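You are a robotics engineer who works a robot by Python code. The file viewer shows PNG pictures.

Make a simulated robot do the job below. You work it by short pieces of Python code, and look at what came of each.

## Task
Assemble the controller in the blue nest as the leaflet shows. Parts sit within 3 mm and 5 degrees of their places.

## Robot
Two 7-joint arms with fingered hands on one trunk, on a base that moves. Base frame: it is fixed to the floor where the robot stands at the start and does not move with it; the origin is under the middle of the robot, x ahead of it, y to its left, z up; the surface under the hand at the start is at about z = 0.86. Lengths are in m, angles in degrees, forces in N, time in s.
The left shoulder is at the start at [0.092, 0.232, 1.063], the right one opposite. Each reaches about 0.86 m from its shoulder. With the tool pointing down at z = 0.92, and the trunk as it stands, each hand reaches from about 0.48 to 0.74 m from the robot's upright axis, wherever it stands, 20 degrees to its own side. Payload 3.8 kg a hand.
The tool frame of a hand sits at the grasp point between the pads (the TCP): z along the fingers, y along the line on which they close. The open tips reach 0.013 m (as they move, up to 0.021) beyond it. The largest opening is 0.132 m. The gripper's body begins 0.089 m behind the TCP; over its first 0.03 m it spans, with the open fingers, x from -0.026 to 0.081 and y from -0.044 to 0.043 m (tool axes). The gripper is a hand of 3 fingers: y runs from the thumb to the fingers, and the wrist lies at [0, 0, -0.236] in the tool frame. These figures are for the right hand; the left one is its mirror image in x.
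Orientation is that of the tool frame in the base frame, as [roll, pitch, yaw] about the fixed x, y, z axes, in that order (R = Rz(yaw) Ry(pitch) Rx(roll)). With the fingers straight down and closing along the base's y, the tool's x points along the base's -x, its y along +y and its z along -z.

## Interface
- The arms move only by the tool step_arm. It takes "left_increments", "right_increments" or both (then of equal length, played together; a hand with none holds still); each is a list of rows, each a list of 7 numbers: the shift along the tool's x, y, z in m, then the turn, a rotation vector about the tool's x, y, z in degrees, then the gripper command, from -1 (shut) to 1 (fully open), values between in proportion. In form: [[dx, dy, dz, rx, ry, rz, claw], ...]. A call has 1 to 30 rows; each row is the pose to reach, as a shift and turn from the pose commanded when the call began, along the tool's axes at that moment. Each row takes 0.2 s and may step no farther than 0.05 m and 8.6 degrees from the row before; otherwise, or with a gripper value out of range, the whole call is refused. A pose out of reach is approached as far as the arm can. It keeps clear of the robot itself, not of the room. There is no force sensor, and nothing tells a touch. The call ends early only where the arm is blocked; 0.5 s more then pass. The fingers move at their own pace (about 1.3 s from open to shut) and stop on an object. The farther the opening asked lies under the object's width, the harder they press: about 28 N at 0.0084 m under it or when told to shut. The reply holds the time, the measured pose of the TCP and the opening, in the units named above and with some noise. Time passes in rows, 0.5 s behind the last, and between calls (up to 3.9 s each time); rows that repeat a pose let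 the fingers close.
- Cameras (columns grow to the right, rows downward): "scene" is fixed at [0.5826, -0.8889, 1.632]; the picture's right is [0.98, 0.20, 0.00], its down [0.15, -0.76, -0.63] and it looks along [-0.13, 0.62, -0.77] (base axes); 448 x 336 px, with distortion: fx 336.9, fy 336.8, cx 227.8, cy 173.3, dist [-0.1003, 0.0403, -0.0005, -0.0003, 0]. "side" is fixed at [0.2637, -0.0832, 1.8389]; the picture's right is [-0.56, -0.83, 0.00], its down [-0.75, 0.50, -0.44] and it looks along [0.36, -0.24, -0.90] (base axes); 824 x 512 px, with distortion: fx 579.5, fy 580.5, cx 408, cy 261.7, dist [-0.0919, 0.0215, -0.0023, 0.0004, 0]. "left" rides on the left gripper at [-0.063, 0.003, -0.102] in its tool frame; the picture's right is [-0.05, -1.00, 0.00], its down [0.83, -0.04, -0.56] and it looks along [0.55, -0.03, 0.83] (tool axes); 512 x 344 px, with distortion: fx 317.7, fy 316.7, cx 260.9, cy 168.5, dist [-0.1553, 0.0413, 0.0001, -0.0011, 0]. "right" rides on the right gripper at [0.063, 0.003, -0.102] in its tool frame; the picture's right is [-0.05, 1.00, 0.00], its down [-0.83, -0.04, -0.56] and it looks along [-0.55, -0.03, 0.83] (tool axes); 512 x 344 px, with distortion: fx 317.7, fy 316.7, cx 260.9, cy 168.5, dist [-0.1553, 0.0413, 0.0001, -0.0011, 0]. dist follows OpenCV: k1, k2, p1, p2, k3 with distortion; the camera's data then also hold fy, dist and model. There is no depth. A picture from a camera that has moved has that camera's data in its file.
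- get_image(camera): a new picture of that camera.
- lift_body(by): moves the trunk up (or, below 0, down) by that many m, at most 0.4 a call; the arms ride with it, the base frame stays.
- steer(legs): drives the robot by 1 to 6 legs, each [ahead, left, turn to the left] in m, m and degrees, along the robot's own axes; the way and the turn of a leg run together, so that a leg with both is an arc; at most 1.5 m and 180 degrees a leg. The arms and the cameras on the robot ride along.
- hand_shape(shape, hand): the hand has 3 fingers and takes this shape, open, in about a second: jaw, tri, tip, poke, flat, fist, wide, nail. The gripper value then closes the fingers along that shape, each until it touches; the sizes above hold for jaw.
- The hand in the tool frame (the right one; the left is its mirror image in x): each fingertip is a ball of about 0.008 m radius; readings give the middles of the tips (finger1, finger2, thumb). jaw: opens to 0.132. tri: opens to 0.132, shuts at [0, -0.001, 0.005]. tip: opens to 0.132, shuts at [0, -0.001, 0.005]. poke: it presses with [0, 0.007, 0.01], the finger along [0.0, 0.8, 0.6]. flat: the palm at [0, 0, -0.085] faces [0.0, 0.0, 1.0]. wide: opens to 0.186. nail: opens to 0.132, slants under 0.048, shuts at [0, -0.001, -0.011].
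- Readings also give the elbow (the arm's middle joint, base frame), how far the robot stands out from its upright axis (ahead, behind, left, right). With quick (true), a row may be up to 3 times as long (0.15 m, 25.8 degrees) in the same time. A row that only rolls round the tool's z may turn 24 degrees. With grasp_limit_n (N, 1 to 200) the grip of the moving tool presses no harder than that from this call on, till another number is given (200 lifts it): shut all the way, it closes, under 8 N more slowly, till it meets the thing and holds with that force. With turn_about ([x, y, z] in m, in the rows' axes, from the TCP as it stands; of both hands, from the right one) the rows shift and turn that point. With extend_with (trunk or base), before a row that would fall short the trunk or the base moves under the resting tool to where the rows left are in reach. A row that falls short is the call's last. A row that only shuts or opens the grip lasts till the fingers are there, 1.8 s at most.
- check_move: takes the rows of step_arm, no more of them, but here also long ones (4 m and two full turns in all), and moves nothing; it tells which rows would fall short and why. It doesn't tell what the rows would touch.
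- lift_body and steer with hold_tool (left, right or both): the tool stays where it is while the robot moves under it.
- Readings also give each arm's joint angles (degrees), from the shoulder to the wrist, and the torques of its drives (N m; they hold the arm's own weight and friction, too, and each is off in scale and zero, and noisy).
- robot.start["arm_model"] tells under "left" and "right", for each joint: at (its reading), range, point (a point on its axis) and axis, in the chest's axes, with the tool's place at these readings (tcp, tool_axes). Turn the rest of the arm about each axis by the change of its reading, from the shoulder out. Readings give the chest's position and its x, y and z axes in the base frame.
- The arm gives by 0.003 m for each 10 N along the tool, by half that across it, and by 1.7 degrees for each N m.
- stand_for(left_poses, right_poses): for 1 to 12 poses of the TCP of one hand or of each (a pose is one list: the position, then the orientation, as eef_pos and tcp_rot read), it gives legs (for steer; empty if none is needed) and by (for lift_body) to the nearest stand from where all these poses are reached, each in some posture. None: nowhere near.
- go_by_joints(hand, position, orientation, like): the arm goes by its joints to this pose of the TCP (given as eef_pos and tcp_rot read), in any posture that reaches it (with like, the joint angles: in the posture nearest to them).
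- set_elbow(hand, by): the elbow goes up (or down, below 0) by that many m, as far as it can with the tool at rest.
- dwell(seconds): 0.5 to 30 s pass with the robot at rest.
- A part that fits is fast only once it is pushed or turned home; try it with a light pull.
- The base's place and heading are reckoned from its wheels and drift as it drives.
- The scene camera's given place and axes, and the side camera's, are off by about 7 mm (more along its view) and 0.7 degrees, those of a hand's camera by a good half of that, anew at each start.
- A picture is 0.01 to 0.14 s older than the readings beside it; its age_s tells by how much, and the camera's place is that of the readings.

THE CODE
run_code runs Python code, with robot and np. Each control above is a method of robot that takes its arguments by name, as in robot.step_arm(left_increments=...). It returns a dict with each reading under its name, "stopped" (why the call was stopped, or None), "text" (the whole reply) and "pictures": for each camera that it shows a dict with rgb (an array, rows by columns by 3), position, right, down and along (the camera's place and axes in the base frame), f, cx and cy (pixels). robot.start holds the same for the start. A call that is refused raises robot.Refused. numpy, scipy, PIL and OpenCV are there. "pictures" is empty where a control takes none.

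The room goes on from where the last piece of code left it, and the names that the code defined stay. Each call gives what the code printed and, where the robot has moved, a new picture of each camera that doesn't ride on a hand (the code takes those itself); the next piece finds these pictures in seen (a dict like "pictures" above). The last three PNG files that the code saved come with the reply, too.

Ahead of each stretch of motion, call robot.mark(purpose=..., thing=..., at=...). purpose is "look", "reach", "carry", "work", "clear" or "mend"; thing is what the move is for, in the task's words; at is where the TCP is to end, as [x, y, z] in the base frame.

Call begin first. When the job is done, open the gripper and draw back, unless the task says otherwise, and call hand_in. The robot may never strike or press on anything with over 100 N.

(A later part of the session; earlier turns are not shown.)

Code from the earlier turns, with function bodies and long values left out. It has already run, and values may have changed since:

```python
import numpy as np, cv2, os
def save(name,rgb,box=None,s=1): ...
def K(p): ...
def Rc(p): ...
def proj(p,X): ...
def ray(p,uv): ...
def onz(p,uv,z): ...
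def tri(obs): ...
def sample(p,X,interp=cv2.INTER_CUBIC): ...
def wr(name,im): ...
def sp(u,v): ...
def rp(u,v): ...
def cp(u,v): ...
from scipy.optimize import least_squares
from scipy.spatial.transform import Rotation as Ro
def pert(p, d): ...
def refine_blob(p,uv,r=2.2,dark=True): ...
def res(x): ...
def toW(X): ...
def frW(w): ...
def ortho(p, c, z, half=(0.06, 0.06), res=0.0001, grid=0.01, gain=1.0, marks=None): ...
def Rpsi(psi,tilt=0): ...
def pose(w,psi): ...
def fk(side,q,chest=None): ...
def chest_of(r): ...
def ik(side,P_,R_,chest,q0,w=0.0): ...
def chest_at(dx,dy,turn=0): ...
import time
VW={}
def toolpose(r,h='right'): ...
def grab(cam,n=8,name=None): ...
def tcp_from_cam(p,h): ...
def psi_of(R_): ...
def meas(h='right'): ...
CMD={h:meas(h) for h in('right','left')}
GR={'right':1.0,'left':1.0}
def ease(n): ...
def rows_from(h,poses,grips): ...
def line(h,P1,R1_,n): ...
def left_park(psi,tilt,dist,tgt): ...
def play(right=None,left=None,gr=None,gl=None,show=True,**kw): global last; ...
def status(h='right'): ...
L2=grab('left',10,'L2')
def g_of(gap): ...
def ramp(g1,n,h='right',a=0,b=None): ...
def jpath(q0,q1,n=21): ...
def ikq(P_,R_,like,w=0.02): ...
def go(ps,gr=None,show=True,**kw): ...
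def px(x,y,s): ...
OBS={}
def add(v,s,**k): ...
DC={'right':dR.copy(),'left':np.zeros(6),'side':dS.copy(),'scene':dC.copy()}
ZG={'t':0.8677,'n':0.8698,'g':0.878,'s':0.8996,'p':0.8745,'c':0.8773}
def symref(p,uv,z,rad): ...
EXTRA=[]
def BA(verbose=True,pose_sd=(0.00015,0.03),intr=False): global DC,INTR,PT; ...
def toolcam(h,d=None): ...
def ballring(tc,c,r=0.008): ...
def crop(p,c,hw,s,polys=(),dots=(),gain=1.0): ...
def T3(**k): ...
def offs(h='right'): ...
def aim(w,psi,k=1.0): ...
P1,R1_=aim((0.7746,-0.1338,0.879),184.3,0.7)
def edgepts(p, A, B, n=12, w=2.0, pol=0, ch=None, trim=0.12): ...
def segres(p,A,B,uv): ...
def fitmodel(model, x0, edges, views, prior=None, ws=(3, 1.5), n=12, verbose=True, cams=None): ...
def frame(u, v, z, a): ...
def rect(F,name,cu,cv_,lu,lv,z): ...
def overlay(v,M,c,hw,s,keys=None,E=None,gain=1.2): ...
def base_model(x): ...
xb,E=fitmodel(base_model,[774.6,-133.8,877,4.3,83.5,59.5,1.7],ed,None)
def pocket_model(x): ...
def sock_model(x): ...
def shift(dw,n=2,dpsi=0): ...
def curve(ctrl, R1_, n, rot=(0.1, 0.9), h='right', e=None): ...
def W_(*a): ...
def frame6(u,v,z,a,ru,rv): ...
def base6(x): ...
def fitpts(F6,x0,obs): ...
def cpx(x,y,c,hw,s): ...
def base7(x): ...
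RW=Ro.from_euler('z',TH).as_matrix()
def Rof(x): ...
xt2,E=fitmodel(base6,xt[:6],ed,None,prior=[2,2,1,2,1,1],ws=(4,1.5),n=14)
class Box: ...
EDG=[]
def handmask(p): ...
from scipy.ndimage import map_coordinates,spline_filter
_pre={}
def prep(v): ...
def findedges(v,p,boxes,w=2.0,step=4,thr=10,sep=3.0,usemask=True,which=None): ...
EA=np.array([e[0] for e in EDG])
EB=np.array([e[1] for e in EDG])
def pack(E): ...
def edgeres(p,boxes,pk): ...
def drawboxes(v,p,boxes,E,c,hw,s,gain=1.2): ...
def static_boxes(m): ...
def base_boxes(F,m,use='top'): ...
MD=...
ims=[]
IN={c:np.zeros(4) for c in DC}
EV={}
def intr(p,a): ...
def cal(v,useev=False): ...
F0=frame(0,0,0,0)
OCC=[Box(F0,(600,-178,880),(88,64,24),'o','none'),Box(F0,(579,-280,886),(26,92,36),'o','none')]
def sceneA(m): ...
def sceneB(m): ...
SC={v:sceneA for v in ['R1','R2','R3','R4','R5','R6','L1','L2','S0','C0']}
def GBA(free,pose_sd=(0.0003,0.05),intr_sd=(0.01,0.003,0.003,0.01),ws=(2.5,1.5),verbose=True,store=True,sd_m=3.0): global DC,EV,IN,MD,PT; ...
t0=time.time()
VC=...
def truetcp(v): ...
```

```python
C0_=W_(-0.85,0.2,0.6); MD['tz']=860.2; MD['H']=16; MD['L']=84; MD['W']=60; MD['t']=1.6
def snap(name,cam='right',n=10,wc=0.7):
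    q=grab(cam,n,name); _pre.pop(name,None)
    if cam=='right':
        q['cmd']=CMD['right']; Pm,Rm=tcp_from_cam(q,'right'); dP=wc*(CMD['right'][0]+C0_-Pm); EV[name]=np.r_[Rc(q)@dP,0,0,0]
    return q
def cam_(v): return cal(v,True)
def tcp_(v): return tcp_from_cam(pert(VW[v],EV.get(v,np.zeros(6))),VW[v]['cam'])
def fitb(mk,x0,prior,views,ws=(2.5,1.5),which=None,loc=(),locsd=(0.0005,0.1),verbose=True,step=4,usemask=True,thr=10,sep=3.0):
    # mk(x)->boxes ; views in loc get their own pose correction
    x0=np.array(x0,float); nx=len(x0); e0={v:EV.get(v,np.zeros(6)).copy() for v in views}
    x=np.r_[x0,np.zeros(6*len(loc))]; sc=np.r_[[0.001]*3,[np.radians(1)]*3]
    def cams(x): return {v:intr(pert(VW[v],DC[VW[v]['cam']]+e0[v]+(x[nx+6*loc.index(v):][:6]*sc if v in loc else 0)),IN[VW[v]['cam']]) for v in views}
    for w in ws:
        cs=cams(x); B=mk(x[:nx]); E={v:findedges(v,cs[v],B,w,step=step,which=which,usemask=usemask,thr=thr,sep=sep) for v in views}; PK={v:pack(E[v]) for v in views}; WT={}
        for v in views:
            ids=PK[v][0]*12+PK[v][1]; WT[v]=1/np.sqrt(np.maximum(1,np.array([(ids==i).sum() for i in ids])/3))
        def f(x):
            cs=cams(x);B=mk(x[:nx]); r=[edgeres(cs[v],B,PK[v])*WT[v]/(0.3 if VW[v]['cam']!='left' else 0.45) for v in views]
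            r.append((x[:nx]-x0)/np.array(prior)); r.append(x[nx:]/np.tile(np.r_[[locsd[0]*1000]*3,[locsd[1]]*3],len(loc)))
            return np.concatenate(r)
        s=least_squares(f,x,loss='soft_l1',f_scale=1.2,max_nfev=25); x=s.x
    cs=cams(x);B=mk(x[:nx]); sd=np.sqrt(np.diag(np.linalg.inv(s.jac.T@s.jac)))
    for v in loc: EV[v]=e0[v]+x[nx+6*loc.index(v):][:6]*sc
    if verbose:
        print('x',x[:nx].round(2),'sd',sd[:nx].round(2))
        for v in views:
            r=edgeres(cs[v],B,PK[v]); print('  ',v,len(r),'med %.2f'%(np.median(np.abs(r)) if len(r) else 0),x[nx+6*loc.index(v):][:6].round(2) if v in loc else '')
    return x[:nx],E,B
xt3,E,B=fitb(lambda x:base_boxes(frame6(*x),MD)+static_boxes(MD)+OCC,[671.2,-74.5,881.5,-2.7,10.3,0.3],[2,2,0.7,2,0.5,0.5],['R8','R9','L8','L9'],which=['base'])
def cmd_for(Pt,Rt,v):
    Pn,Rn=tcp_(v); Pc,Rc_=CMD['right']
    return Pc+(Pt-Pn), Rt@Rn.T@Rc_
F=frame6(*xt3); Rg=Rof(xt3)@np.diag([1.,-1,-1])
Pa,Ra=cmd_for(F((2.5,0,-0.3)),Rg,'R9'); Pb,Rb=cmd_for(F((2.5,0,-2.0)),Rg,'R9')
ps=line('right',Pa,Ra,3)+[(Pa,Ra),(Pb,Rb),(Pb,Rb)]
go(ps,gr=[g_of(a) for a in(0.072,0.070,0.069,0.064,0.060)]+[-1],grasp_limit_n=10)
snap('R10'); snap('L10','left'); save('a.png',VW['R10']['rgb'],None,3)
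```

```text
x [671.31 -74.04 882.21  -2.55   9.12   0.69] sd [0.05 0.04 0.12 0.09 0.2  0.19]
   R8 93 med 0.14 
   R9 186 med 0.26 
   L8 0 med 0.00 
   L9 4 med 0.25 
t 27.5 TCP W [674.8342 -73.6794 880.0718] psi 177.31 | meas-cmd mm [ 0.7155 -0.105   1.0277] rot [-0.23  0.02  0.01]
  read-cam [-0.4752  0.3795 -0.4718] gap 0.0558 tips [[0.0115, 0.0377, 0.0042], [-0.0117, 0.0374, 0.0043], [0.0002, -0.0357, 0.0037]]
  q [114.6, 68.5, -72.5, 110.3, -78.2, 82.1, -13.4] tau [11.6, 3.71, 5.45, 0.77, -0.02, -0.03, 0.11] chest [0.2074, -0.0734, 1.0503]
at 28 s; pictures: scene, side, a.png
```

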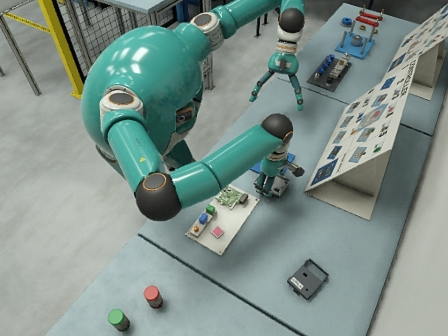

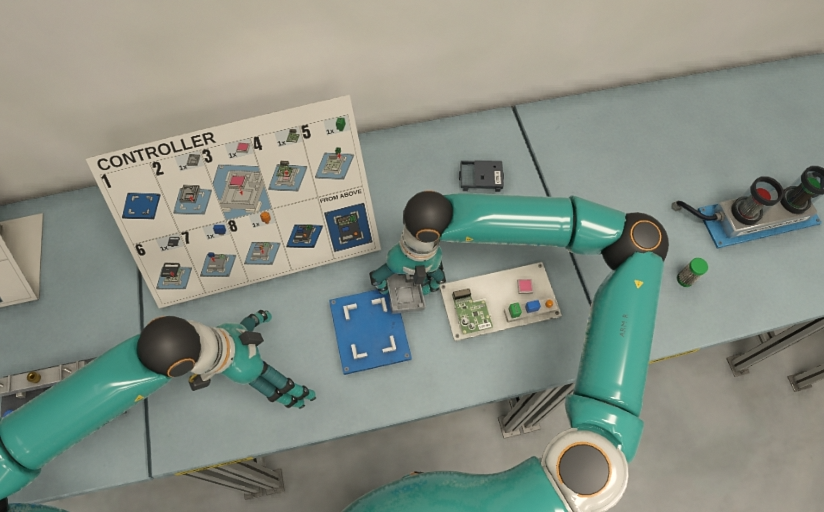

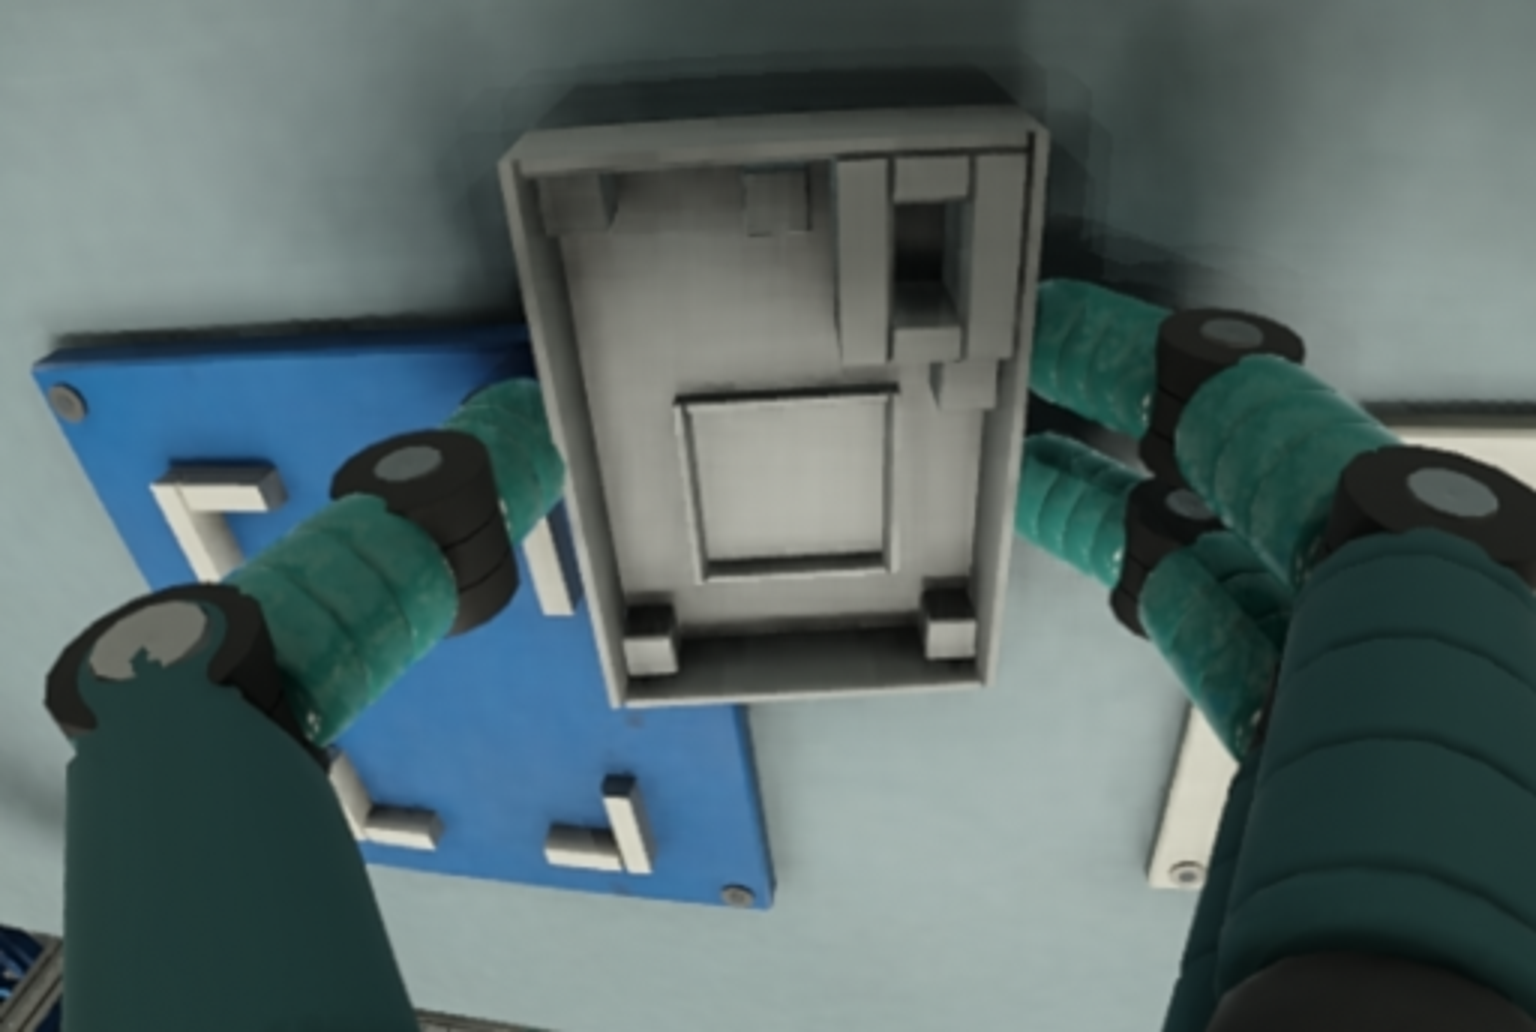

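```python
def inhand(v,x,F6=frame6):
    Pt,Rt=tcp_(v); o=F6(*x[:6])((0,0,0)); Rb=Rof(x)
    return Rt.T@(o-Pt), Rt.T@Rb
def pose6(o,Rb):
    e=Ro.from_matrix(RW.T@Rb).as_euler('xyz',degrees=True); return np.r_[toW(o)*1000,e[2],e[0],e[1]]
def held_now(v,ih):
    Pt,Rt=tcp_(v); return pose6(Pt+Rt@ih[0],Rt@ih[1])
def show_ih(ih): print('in hand',(ih[0]*1000).round(2),Ro.from_matrix(ih[1]@np.diag([1.,-1,-1])).as_euler('xyz',degrees=True).round(2))
x10,E,B=fitb(lambda x:base_boxes(frame6(*x),MD),xt3,[2,2,2,2,2,2],['R10'],usemask=False); ih=inhand('R10',x10); show_ih(ih)
robot.mark(purpose='carry',thing='controller base',at=[float(a) for a in W_(616,4.2,882)])
go(curve([W_(674,-74,893),W_(668,-66,900)],Rpsi(179),6,(0.3,1.0)))
snap('R11')
x11,E,B=fitb(lambda x:base_boxes(frame6(*x),MD),held_now('R11',ih),[2,2,2,2,2,2],['R11'],usemask=False); ih2=inhand('R11',x11); show_ih(ih2)
save('a.png',VW['R11']['rgb'],None,3)
```

```text
x [671.6  -73.74 882.2   -2.61   8.11   0.14] sd [0.1  0.13 0.16 0.11 0.99 0.32]
   R10 204 med 0.11 
in hand [-2.15 -0.   -2.43] [-0.87  0.52 -0.16]
t 29.0 TCP W [668.4472 -66.168  901.2166] psi 178.95 | meas-cmd mm [ 0.4472 -0.168   1.2166] rot [ 0.04 -0.17 -0.05]
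  read-cam [-1.2346 -0.2348 -1.8166] gap 0.0552 tips [[0.0121, 0.037, 0.0051], [-0.0121, 0.0361, 0.0044], [0.0002, -0.0357, 0.0037]]
  q [120.5, 62.3, -74.3, 107.7, -78.2, 91.6, -10.3] tau [13.6, 3.09, 5.67, 0.97, -0.07, 0.26, 0.16] chest [0.2075, -0.0734, 1.0503]
x [665.05 -65.78 902.95  -0.86  -0.4   -0.69] sd [0.09 0.12 0.14 0.1  0.87 0.36]
   R11 177 med 0.09 
in hand [-2.49 -0.09 -2.18] [-0.43  0.52 -0.18]
at 29 s; pictures: scene, side, a.png
```

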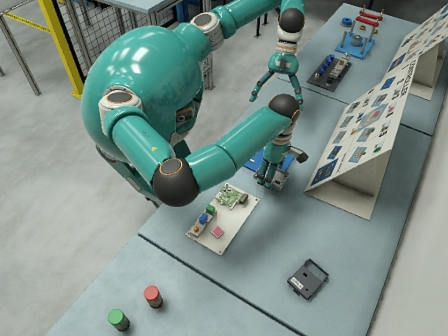

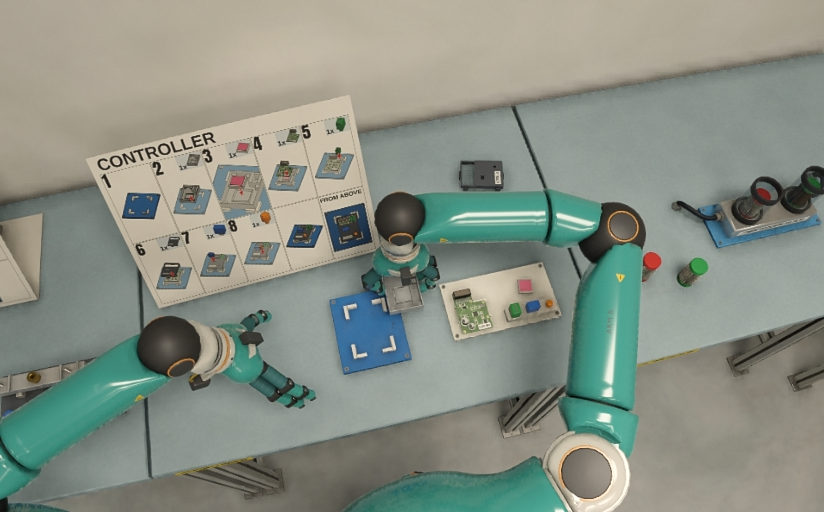

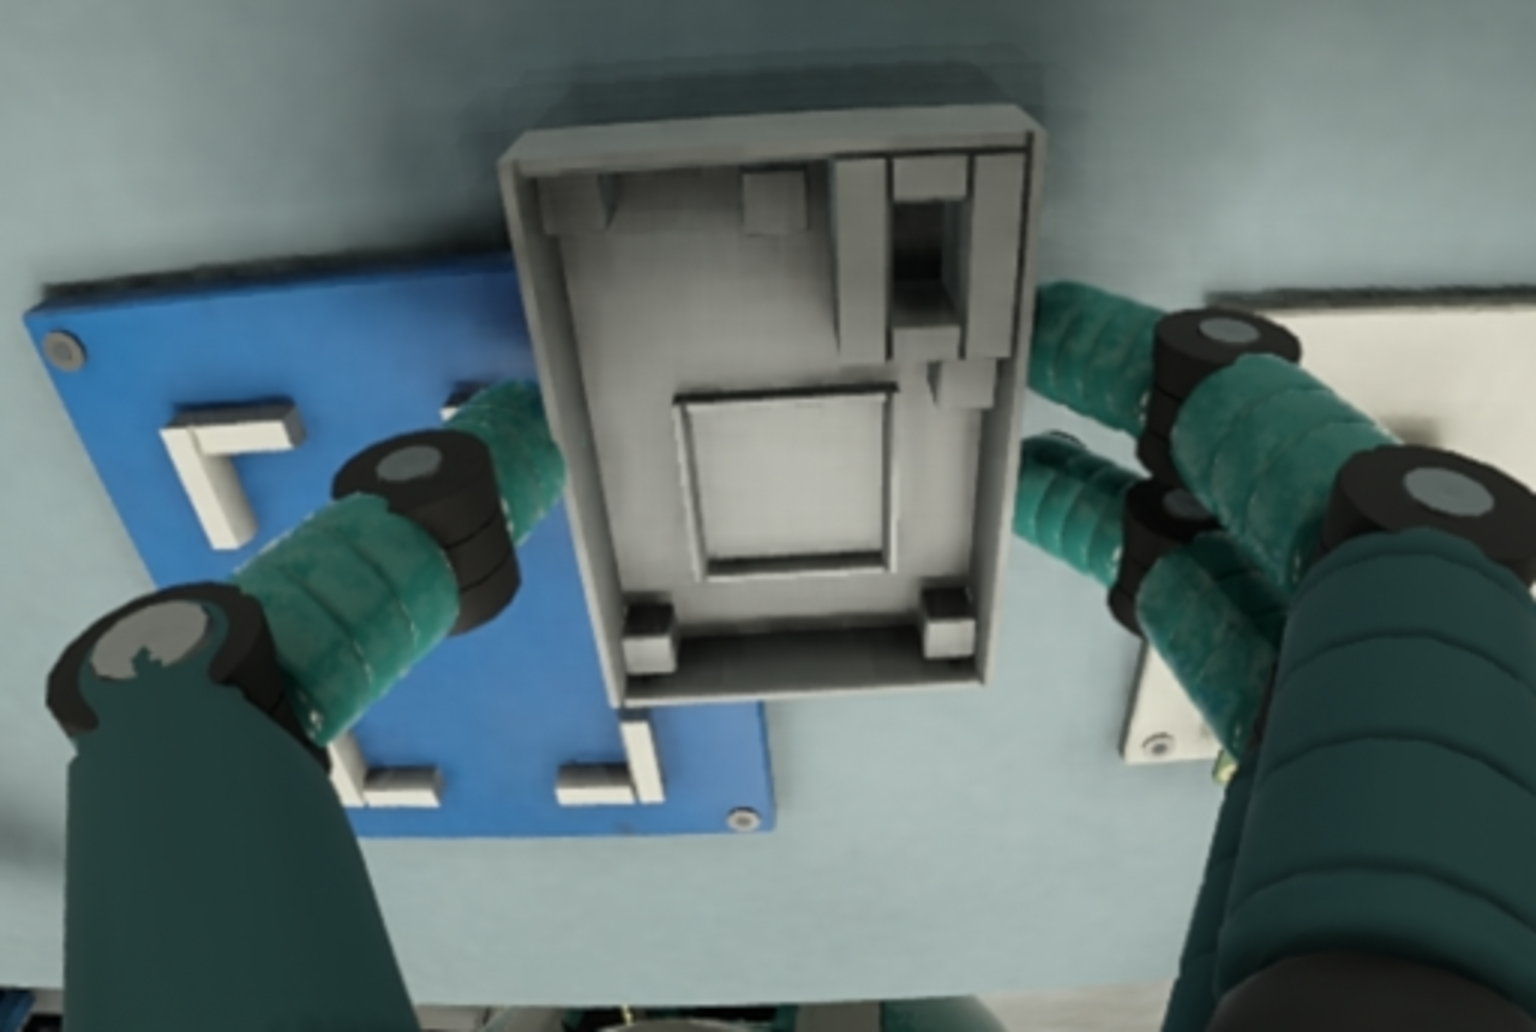

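```python
def tool_for(x6,ih):
    Rb=Rof(x6); o=frame6(*x6)((0,0,0)); Rt=Rb@ih[1].T; return o-Rt@ih[0],Rt
ihb=((ih[0]+ih2[0])/2,np.diag([1.,-1,-1]))
Pt,Rt=tool_for([MD['nu'],MD['nv'],894,MD['na'],0,0],ihb); Pc,Rc_=cmd_for(Pt,Rt,'R11')
go(curve([Pc+W_(8,-10,8),Pc],Rc_,7))
snap('R12'); snap('L12','left')
x12,E,B=fitb(lambda x:base_boxes(frame6(*x),MD)+static_boxes(MD)+OCC,held_now('R12',ihb),[1,1,1,1,1,1],['R12','L12'],loc=('R12','L12'))
show_ih(inhand('R12',x12)); print(MD['nu'],MD['nv'],MD['na'])
wr('a.png',drawboxes('R12',cam_('R12'),B,E['R12'],(256,150),(200,150),3.5))
wr('b.png',drawboxes('L12',cam_('L12'),B,E['L12'],W_(613,4,880),(100,70),6)[::-1,::-1])
```

```text
t 30.9 TCP W [615.3217   4.0189 890.6802] psi 179.93 | meas-cmd mm [-1.135  -0.1804 -0.2299] rot [0.13 0.35 0.01]
  read-cam [ 1.1342 -0.1434  1.1198] gap 0.0552 tips [[0.0121, 0.037, 0.0051], [-0.0121, 0.0361, 0.0044], [0.0002, -0.0357, 0.0037]]
  q [123.9, 51.9, -75.7, 110.4, -77.6, 89.6, 2.2] tau [13.66, 3.54, 5.26, 0.31, -0.03, 0.09, 0.08] chest [0.2074, -0.0748, 1.048]
x [613.5    4.75 893.66   0.14  -0.95   0.13] sd [0.11 0.14 0.17 0.09 0.9  0.27]
   R12 250 med 0.16 [-0.35 -0.46 -0.34 -0.15  0.03 -0.06]
   L12 101 med 0.31 [ 0.11 -0.17 -0.17 -0.07  0.01  0.03]
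in hand [-2.36 -0.19 -2.18] [-1.07  0.54 -0.16]
613.6769142309105 4.337684512978888 -0.12526129181620715
at 31 s; pictures: scene, side, a.png, b.png
```

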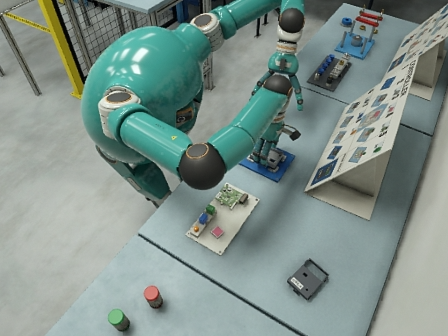

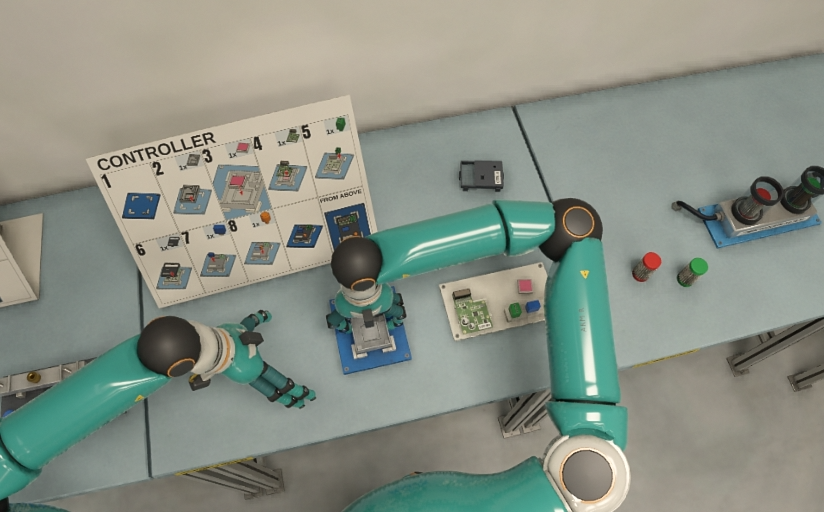

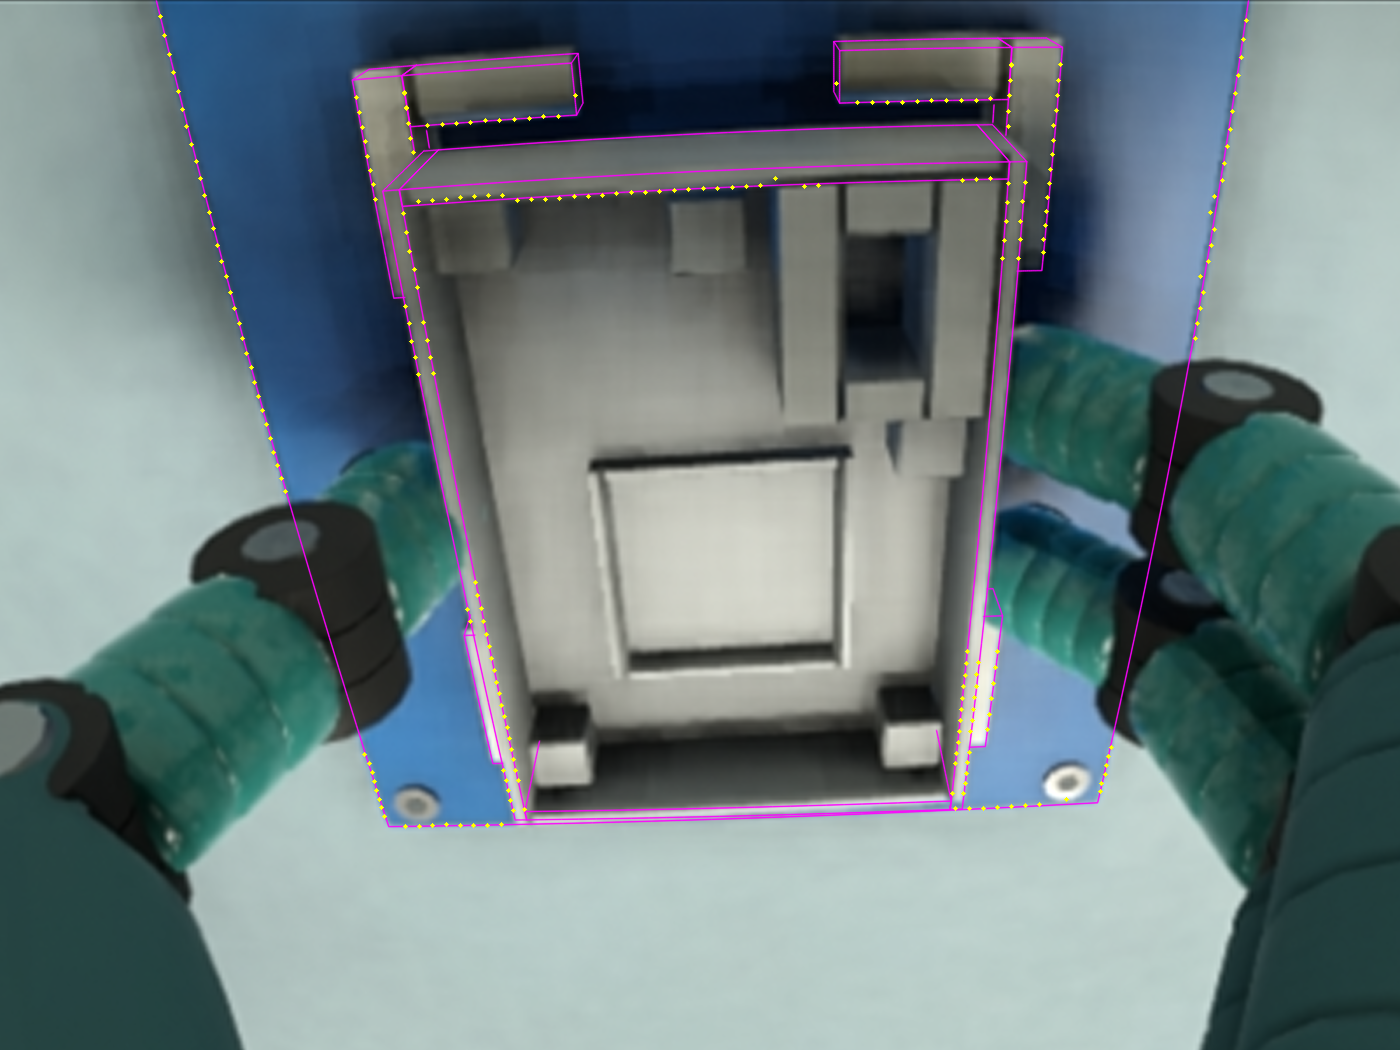

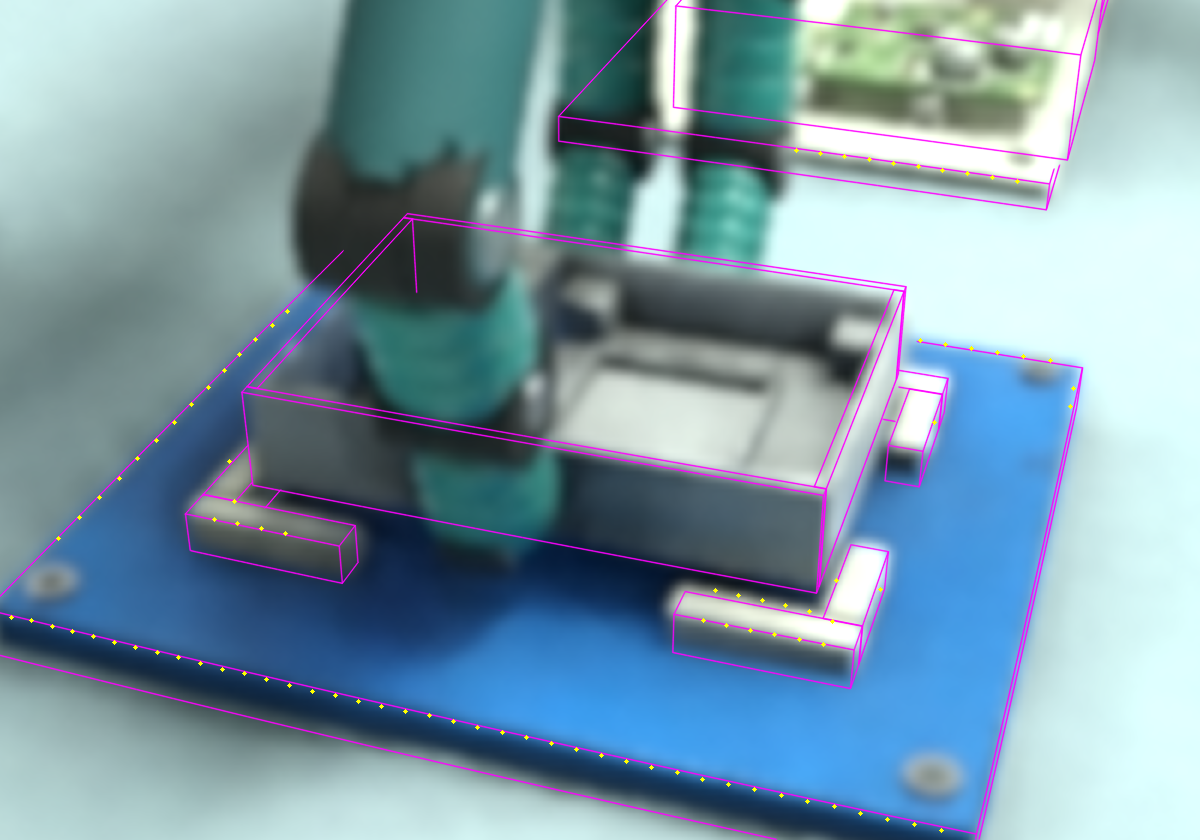

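```python
go(shift((0.2,-0.4,-10.0),4,-0.25))
snap('R13'); snap('L13','left')
x13,E,B=fitb(lambda x:base_boxes(frame6(*x),MD)+static_boxes(MD)+OCC,held_now('R13',inhand('R12',x12)),[1,1,1,1,1,1],['R13','L13'],loc=('R13','L13'))
show_ih(inhand('R13',x13))
wr('b.png',drawboxes('L13',cam_('L13'),B,E['L13'],W_(613,4,880),(100,70),6)[::-1,::-1])
```

```text
t 32.0 TCP W [616.1517   3.9848 883.4622] psi 179.51 | meas-cmd mm [-0.505   0.1856  2.5521] rot [-0.08  0.34 -0.16]
  read-cam [ 1.151  -0.6412 -0.3622] gap 0.0555 tips [[0.0121, 0.037, 0.0051], [-0.0121, 0.0361, 0.0044], [0.0002, -0.0357, 0.0037]]
  q [123.1, 51.6, -76.1, 110.5, -78.5, 89.1, 2.7] tau [12.71, 2.35, 3.88, 0.96, 0.22, 0.09, 0.19] chest [0.2073, -0.0747, 1.0481]
x [613.73   4.84 885.63  -0.06  -0.8   -0.17] sd [0.09 0.11 0.15 0.09 0.61 0.26]
   R13 330 med 0.20 [-0.7   0.84 -0.61 -0.01  0.   -0.1 ]
   L13 94 med 0.29 [ 0.06 -0.07 -0.09 -0.05  0.01  0.06]
in hand [-1.87 -0.1  -2.53] [-0.74  0.69 -0.35]
at 32 s; pictures: scene, side, b.png
```

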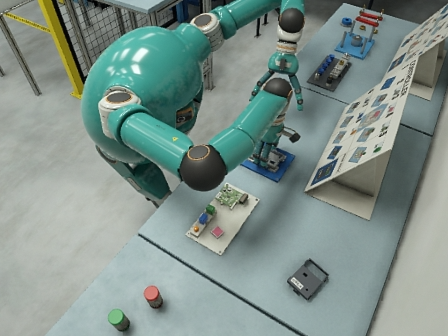

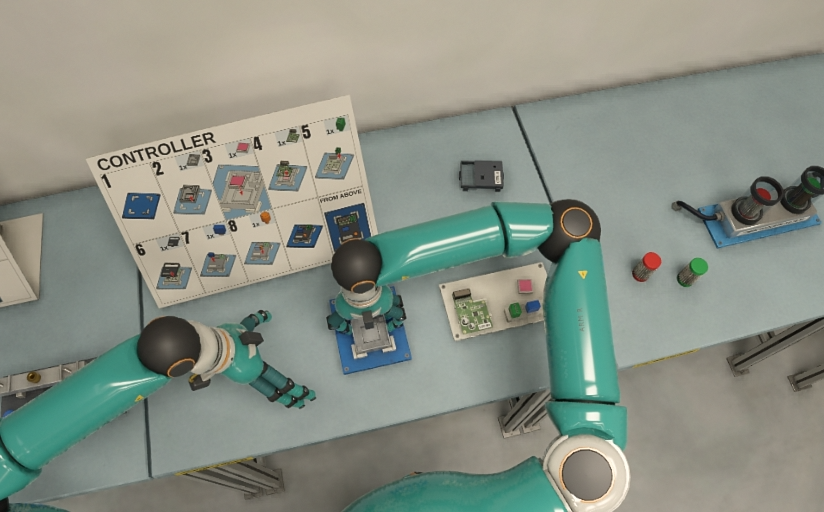

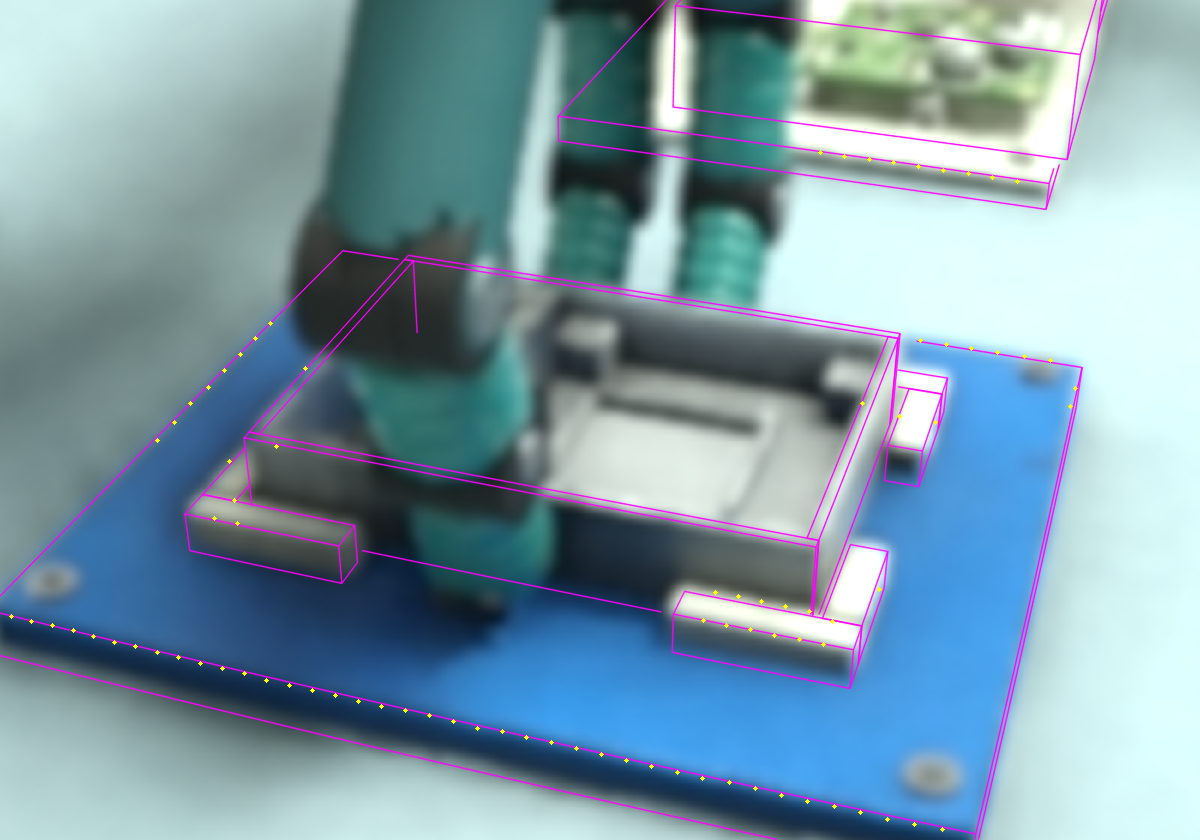

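```python
robot.mark(purpose='clear',thing='controller base',at=[float(a) for a in W_(616,-5,935)])
P0,R0_=CMD['right']
ps=[(P0+W_(0,0,1.5),R0_),(P0+W_(0,0,2.5),R0_),(P0+W_(0,0,4),R0_)]+[(P0+W_(0,-dv,dz),Ro.from_euler('z',-a,degrees=True).as_matrix()@R0_) for dv,dz,a in[(0,12,0),(0,27,0),(3,42,4),(8,52,10),(12,55,14)]]
go(ps,gr=[g_of(a) for a in(0.070,0.074,0.078,0.085,0.1,0.115,0.13,0.132)])
snap('R14'); snap('L14','left')
x14,E,B=fitb(lambda x:base_boxes(frame6(*x),MD)+static_boxes(MD)+OCC,x13,[1,1,1,1,0.3,0.3],['R14','L14'],loc=('R14','L14'))
robot.mark(purpose='reach',thing='pink pad',at=[float(a) for a in W_(626,-288,870)])
r=robot.hand_shape(shape='nail',hand='right'); last=r; GR['right']=1.0; status()
snap('R15'); snap('L15','left')
save('a.png',VW['R14']['rgb'],None,2);save('b.png',VW['R15']['rgb'],None,2)
```

```text
t 34.1 TCP W [616.3898  -6.9623 937.0392] psi 165.65 | meas-cmd mm [-0.267   1.2384  1.1291] rot [ 0.16  0.19 -0.02]
  read-cam [-0.092  -0.47   -1.1392] gap 0.1305 tips [[0.0127, 0.0745, 0.0064], [-0.0126, 0.073, 0.0049], [-0.0006, -0.0738, 0.0048]]
  q [127.4, 54.5, -73.3, 109.6, -72.8, 93.1, 14.7] tau [12.61, 3.05, 4.91, -0.26, -0.03, 0.17, 0.03] chest [0.2078, -0.0733, 1.0515]
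x [612.99   6.06 885.66  -1.18  -0.83  -0.18] sd [0.13 0.11 0.54 0.22 0.3  0.29]
   R14 294 med 0.29 [-1.39  2.14 -0.14  0.24  0.21 -0.15]
   L14 112 med 0.27 [ 0.77 -0.2  -0.54  0.02  0.06  0.06]
t 35.0 TCP W [615.7099  -7.1063 937.8962] psi 165.81 | meas-cmd mm [-0.9468  1.0945  1.9861] rot [0.17 0.24 0.14]
  read-cam [ 1.513  -1.8989 -2.2962] gap 0.1316 tips [[0.0127, 0.0745, 0.0064], [-0.0124, 0.0736, 0.005], [-0.0006, -0.0747, 0.0045]]
  q [127.3, 54.4, -73.3, 109.6, -72.8, 93.1, 14.6] tau [13.11, 3.25, 5.66, -0.25, 0.03, 0.18, 0.06] chest [0.2079, -0.0734, 1.0515]
at 35 s; pictures: scene, side, a.png, b.png
```

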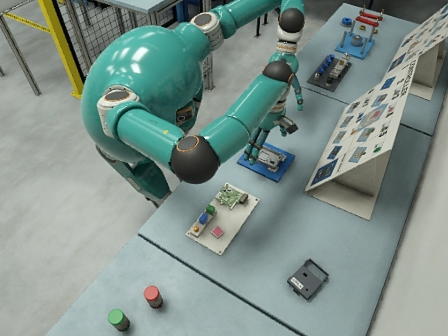

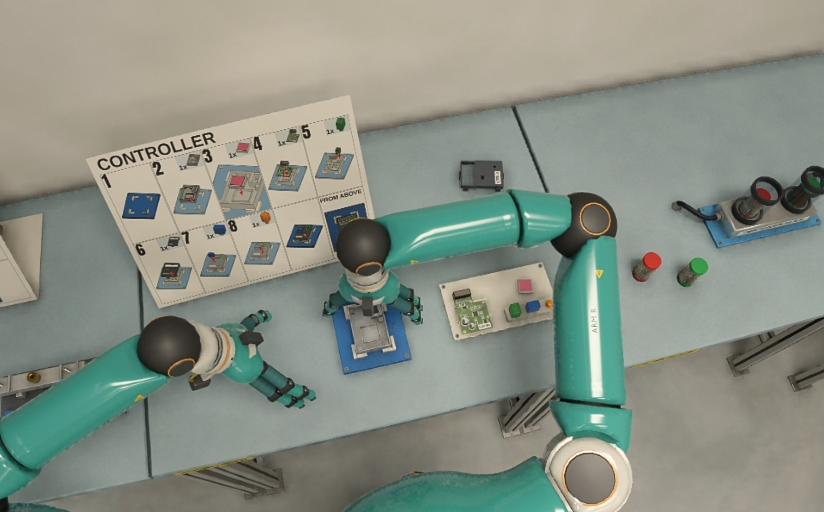

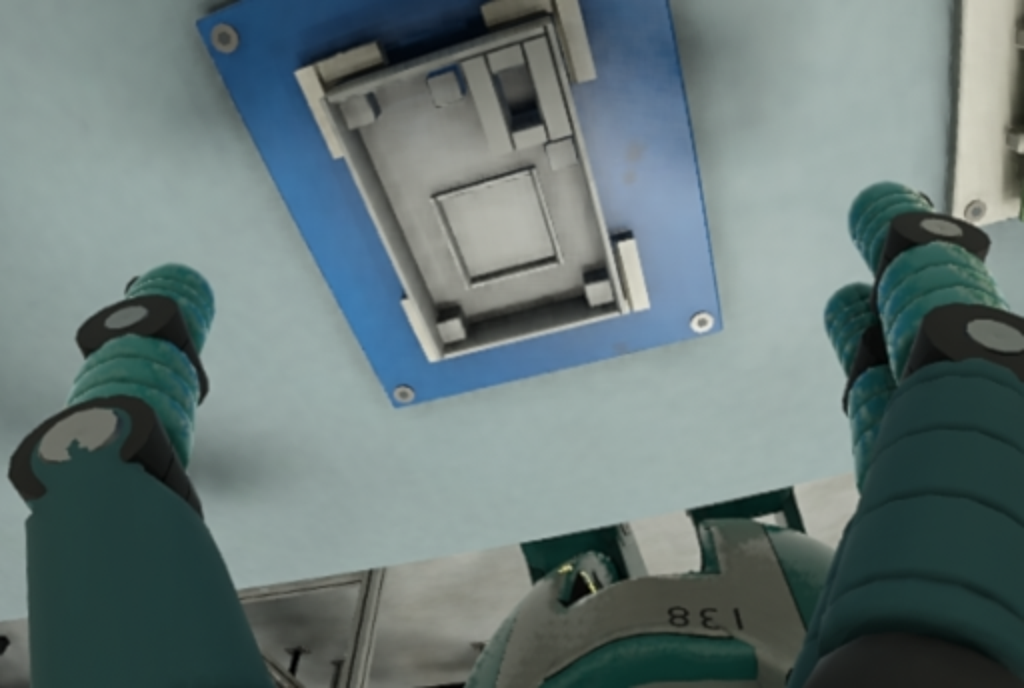

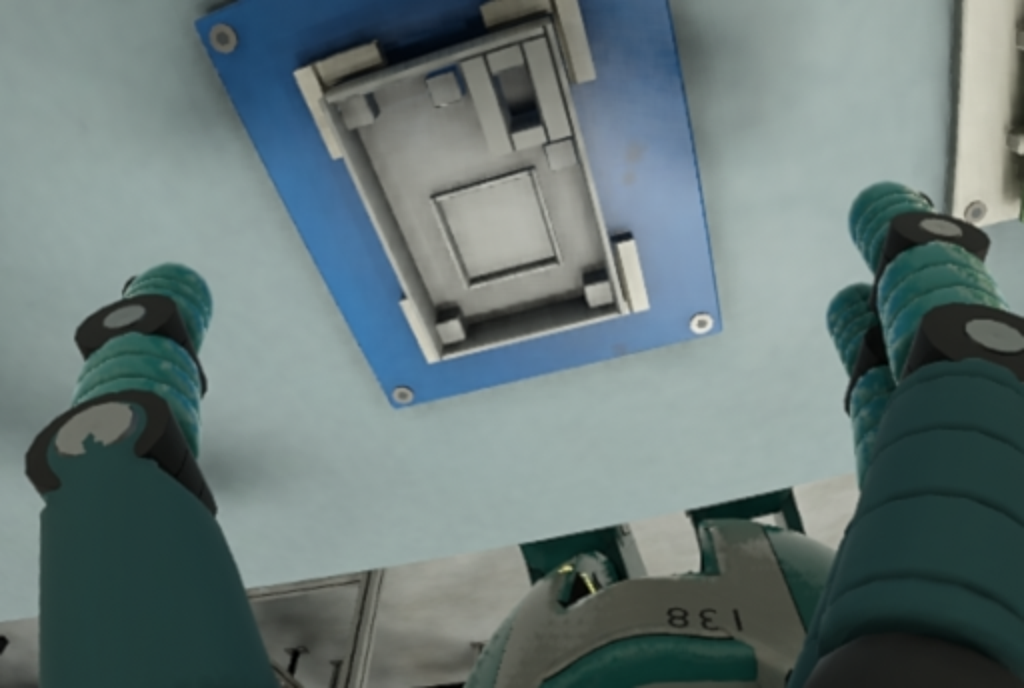

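```python
add('R15',2,nFL=(222,38),nNL=(402,396),nNR=(701,323),tNL=(975,211))
add('R12',3.5,nNL=(417+56*3.5,804),nNR=(1067+56*3.5,782))
add('R11',3,nFL=(63,350),nNR=(743,819),tNL=(1159,745))
add('R10',3,nFL=(67,403),nNR=(737,896),tNL=(1186,872))
for v in('R15','R12','R11','R10'):
  for (vv,k) in list(OBS):
    if vv==v:
        u2=symref(cal(v),OBS[(v,k)],ZG[k[0]],0.0045)
        if np.linalg.norm(u2-OBS[(v,k)])<0.8: OBS[(v,k)]=u2
        print(v,k,(proj(cam_(v),PT[k])-OBS[(v,k)]).round(1),(proj(cal(v),PT[k])-OBS[(v,k)]).round(1))
wr('a.png',drawboxes('R14',cam_('R14'),B,E['R14'],(230,105),(140,105),5))
wr('b.png',drawboxes('L14',cam_('L14'),B,E['L14'],W_(613,4,880),(100,70),6)[::-1,::-1])
for v in ('L2','L8','L12','L13','L14','L15'):
    print(v,toW(VW[v]['position'])*1000,np.degrees(Ro.from_matrix(Rc(VW[v])@Rc(L2).T).as_rotvec()).round(2),cv2.phaseCorrelate(L2['rgb'][70:130,190:370,0].astype(np.float64),VW[v]['rgb'][70:130,190:370,0].astype(np.float64),cv2.createHanningWindow((180,60),cv2.CV_64F))[0])
```

```text
R15 nFL [-0.9  1.4] [0.7 0.5]
R15 nNL [-0.9  0.2] [ 0.1 -0.9]
R15 nNR [-1.2 -0.1] [-0.6 -1.2]
R15 tNL [-0.8  0.6] [-0.7 -0.4]
R12 nNL [0.2 0.6] [-1.1  1.4]
R12 nNR [ 0.  -0.4] [-0.2  0.2]
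R11 nFL [-0.2  1.6] [0.6 2.9]
R11 nNR [0.1 0.8] [-0.2  1.1]
R11 tNL [0.1 0.9] [-0.7  1.3]
R10 nFL [-1.7  2.1] [-0.6  3.6]
R10 nNR [-0.8  1.4] [-0.8  1.9]
R10 tNL [-0.4  1.8] [-1.1  2.4]
L2 [ 534.5636  242.0471 1031.4   ] [0. 0. 0.] (0.0, 0.0)
L8 [ 534.7286  241.8962 1031.8   ] [-0.06  0.08 -0.07] (0.24131647668971823, -0.17421433670533304)
L12 [ 534.7069  241.6737 1031.8   ] [-0.07  0.08 -0.07] (-0.049368776039969475, -0.2756478608622217)
L13 [ 534.5777  241.7312 1031.8   ] [-0.06  0.07 -0.07] (0.48275119845432357, -0.13640114636402956)
L14 [ 534.7993  240.3167 1032.    ] [-0.1   0.15 -0.04] (0.11529803686211437, -0.5839406717970874)
L15 [ 534.8927  240.3525 1031.6   ] [-0.13  0.16 -0.01] (0.3195711933114893, -0.1320070454718696)
at 35 s; pictures: a.png, b.png
```

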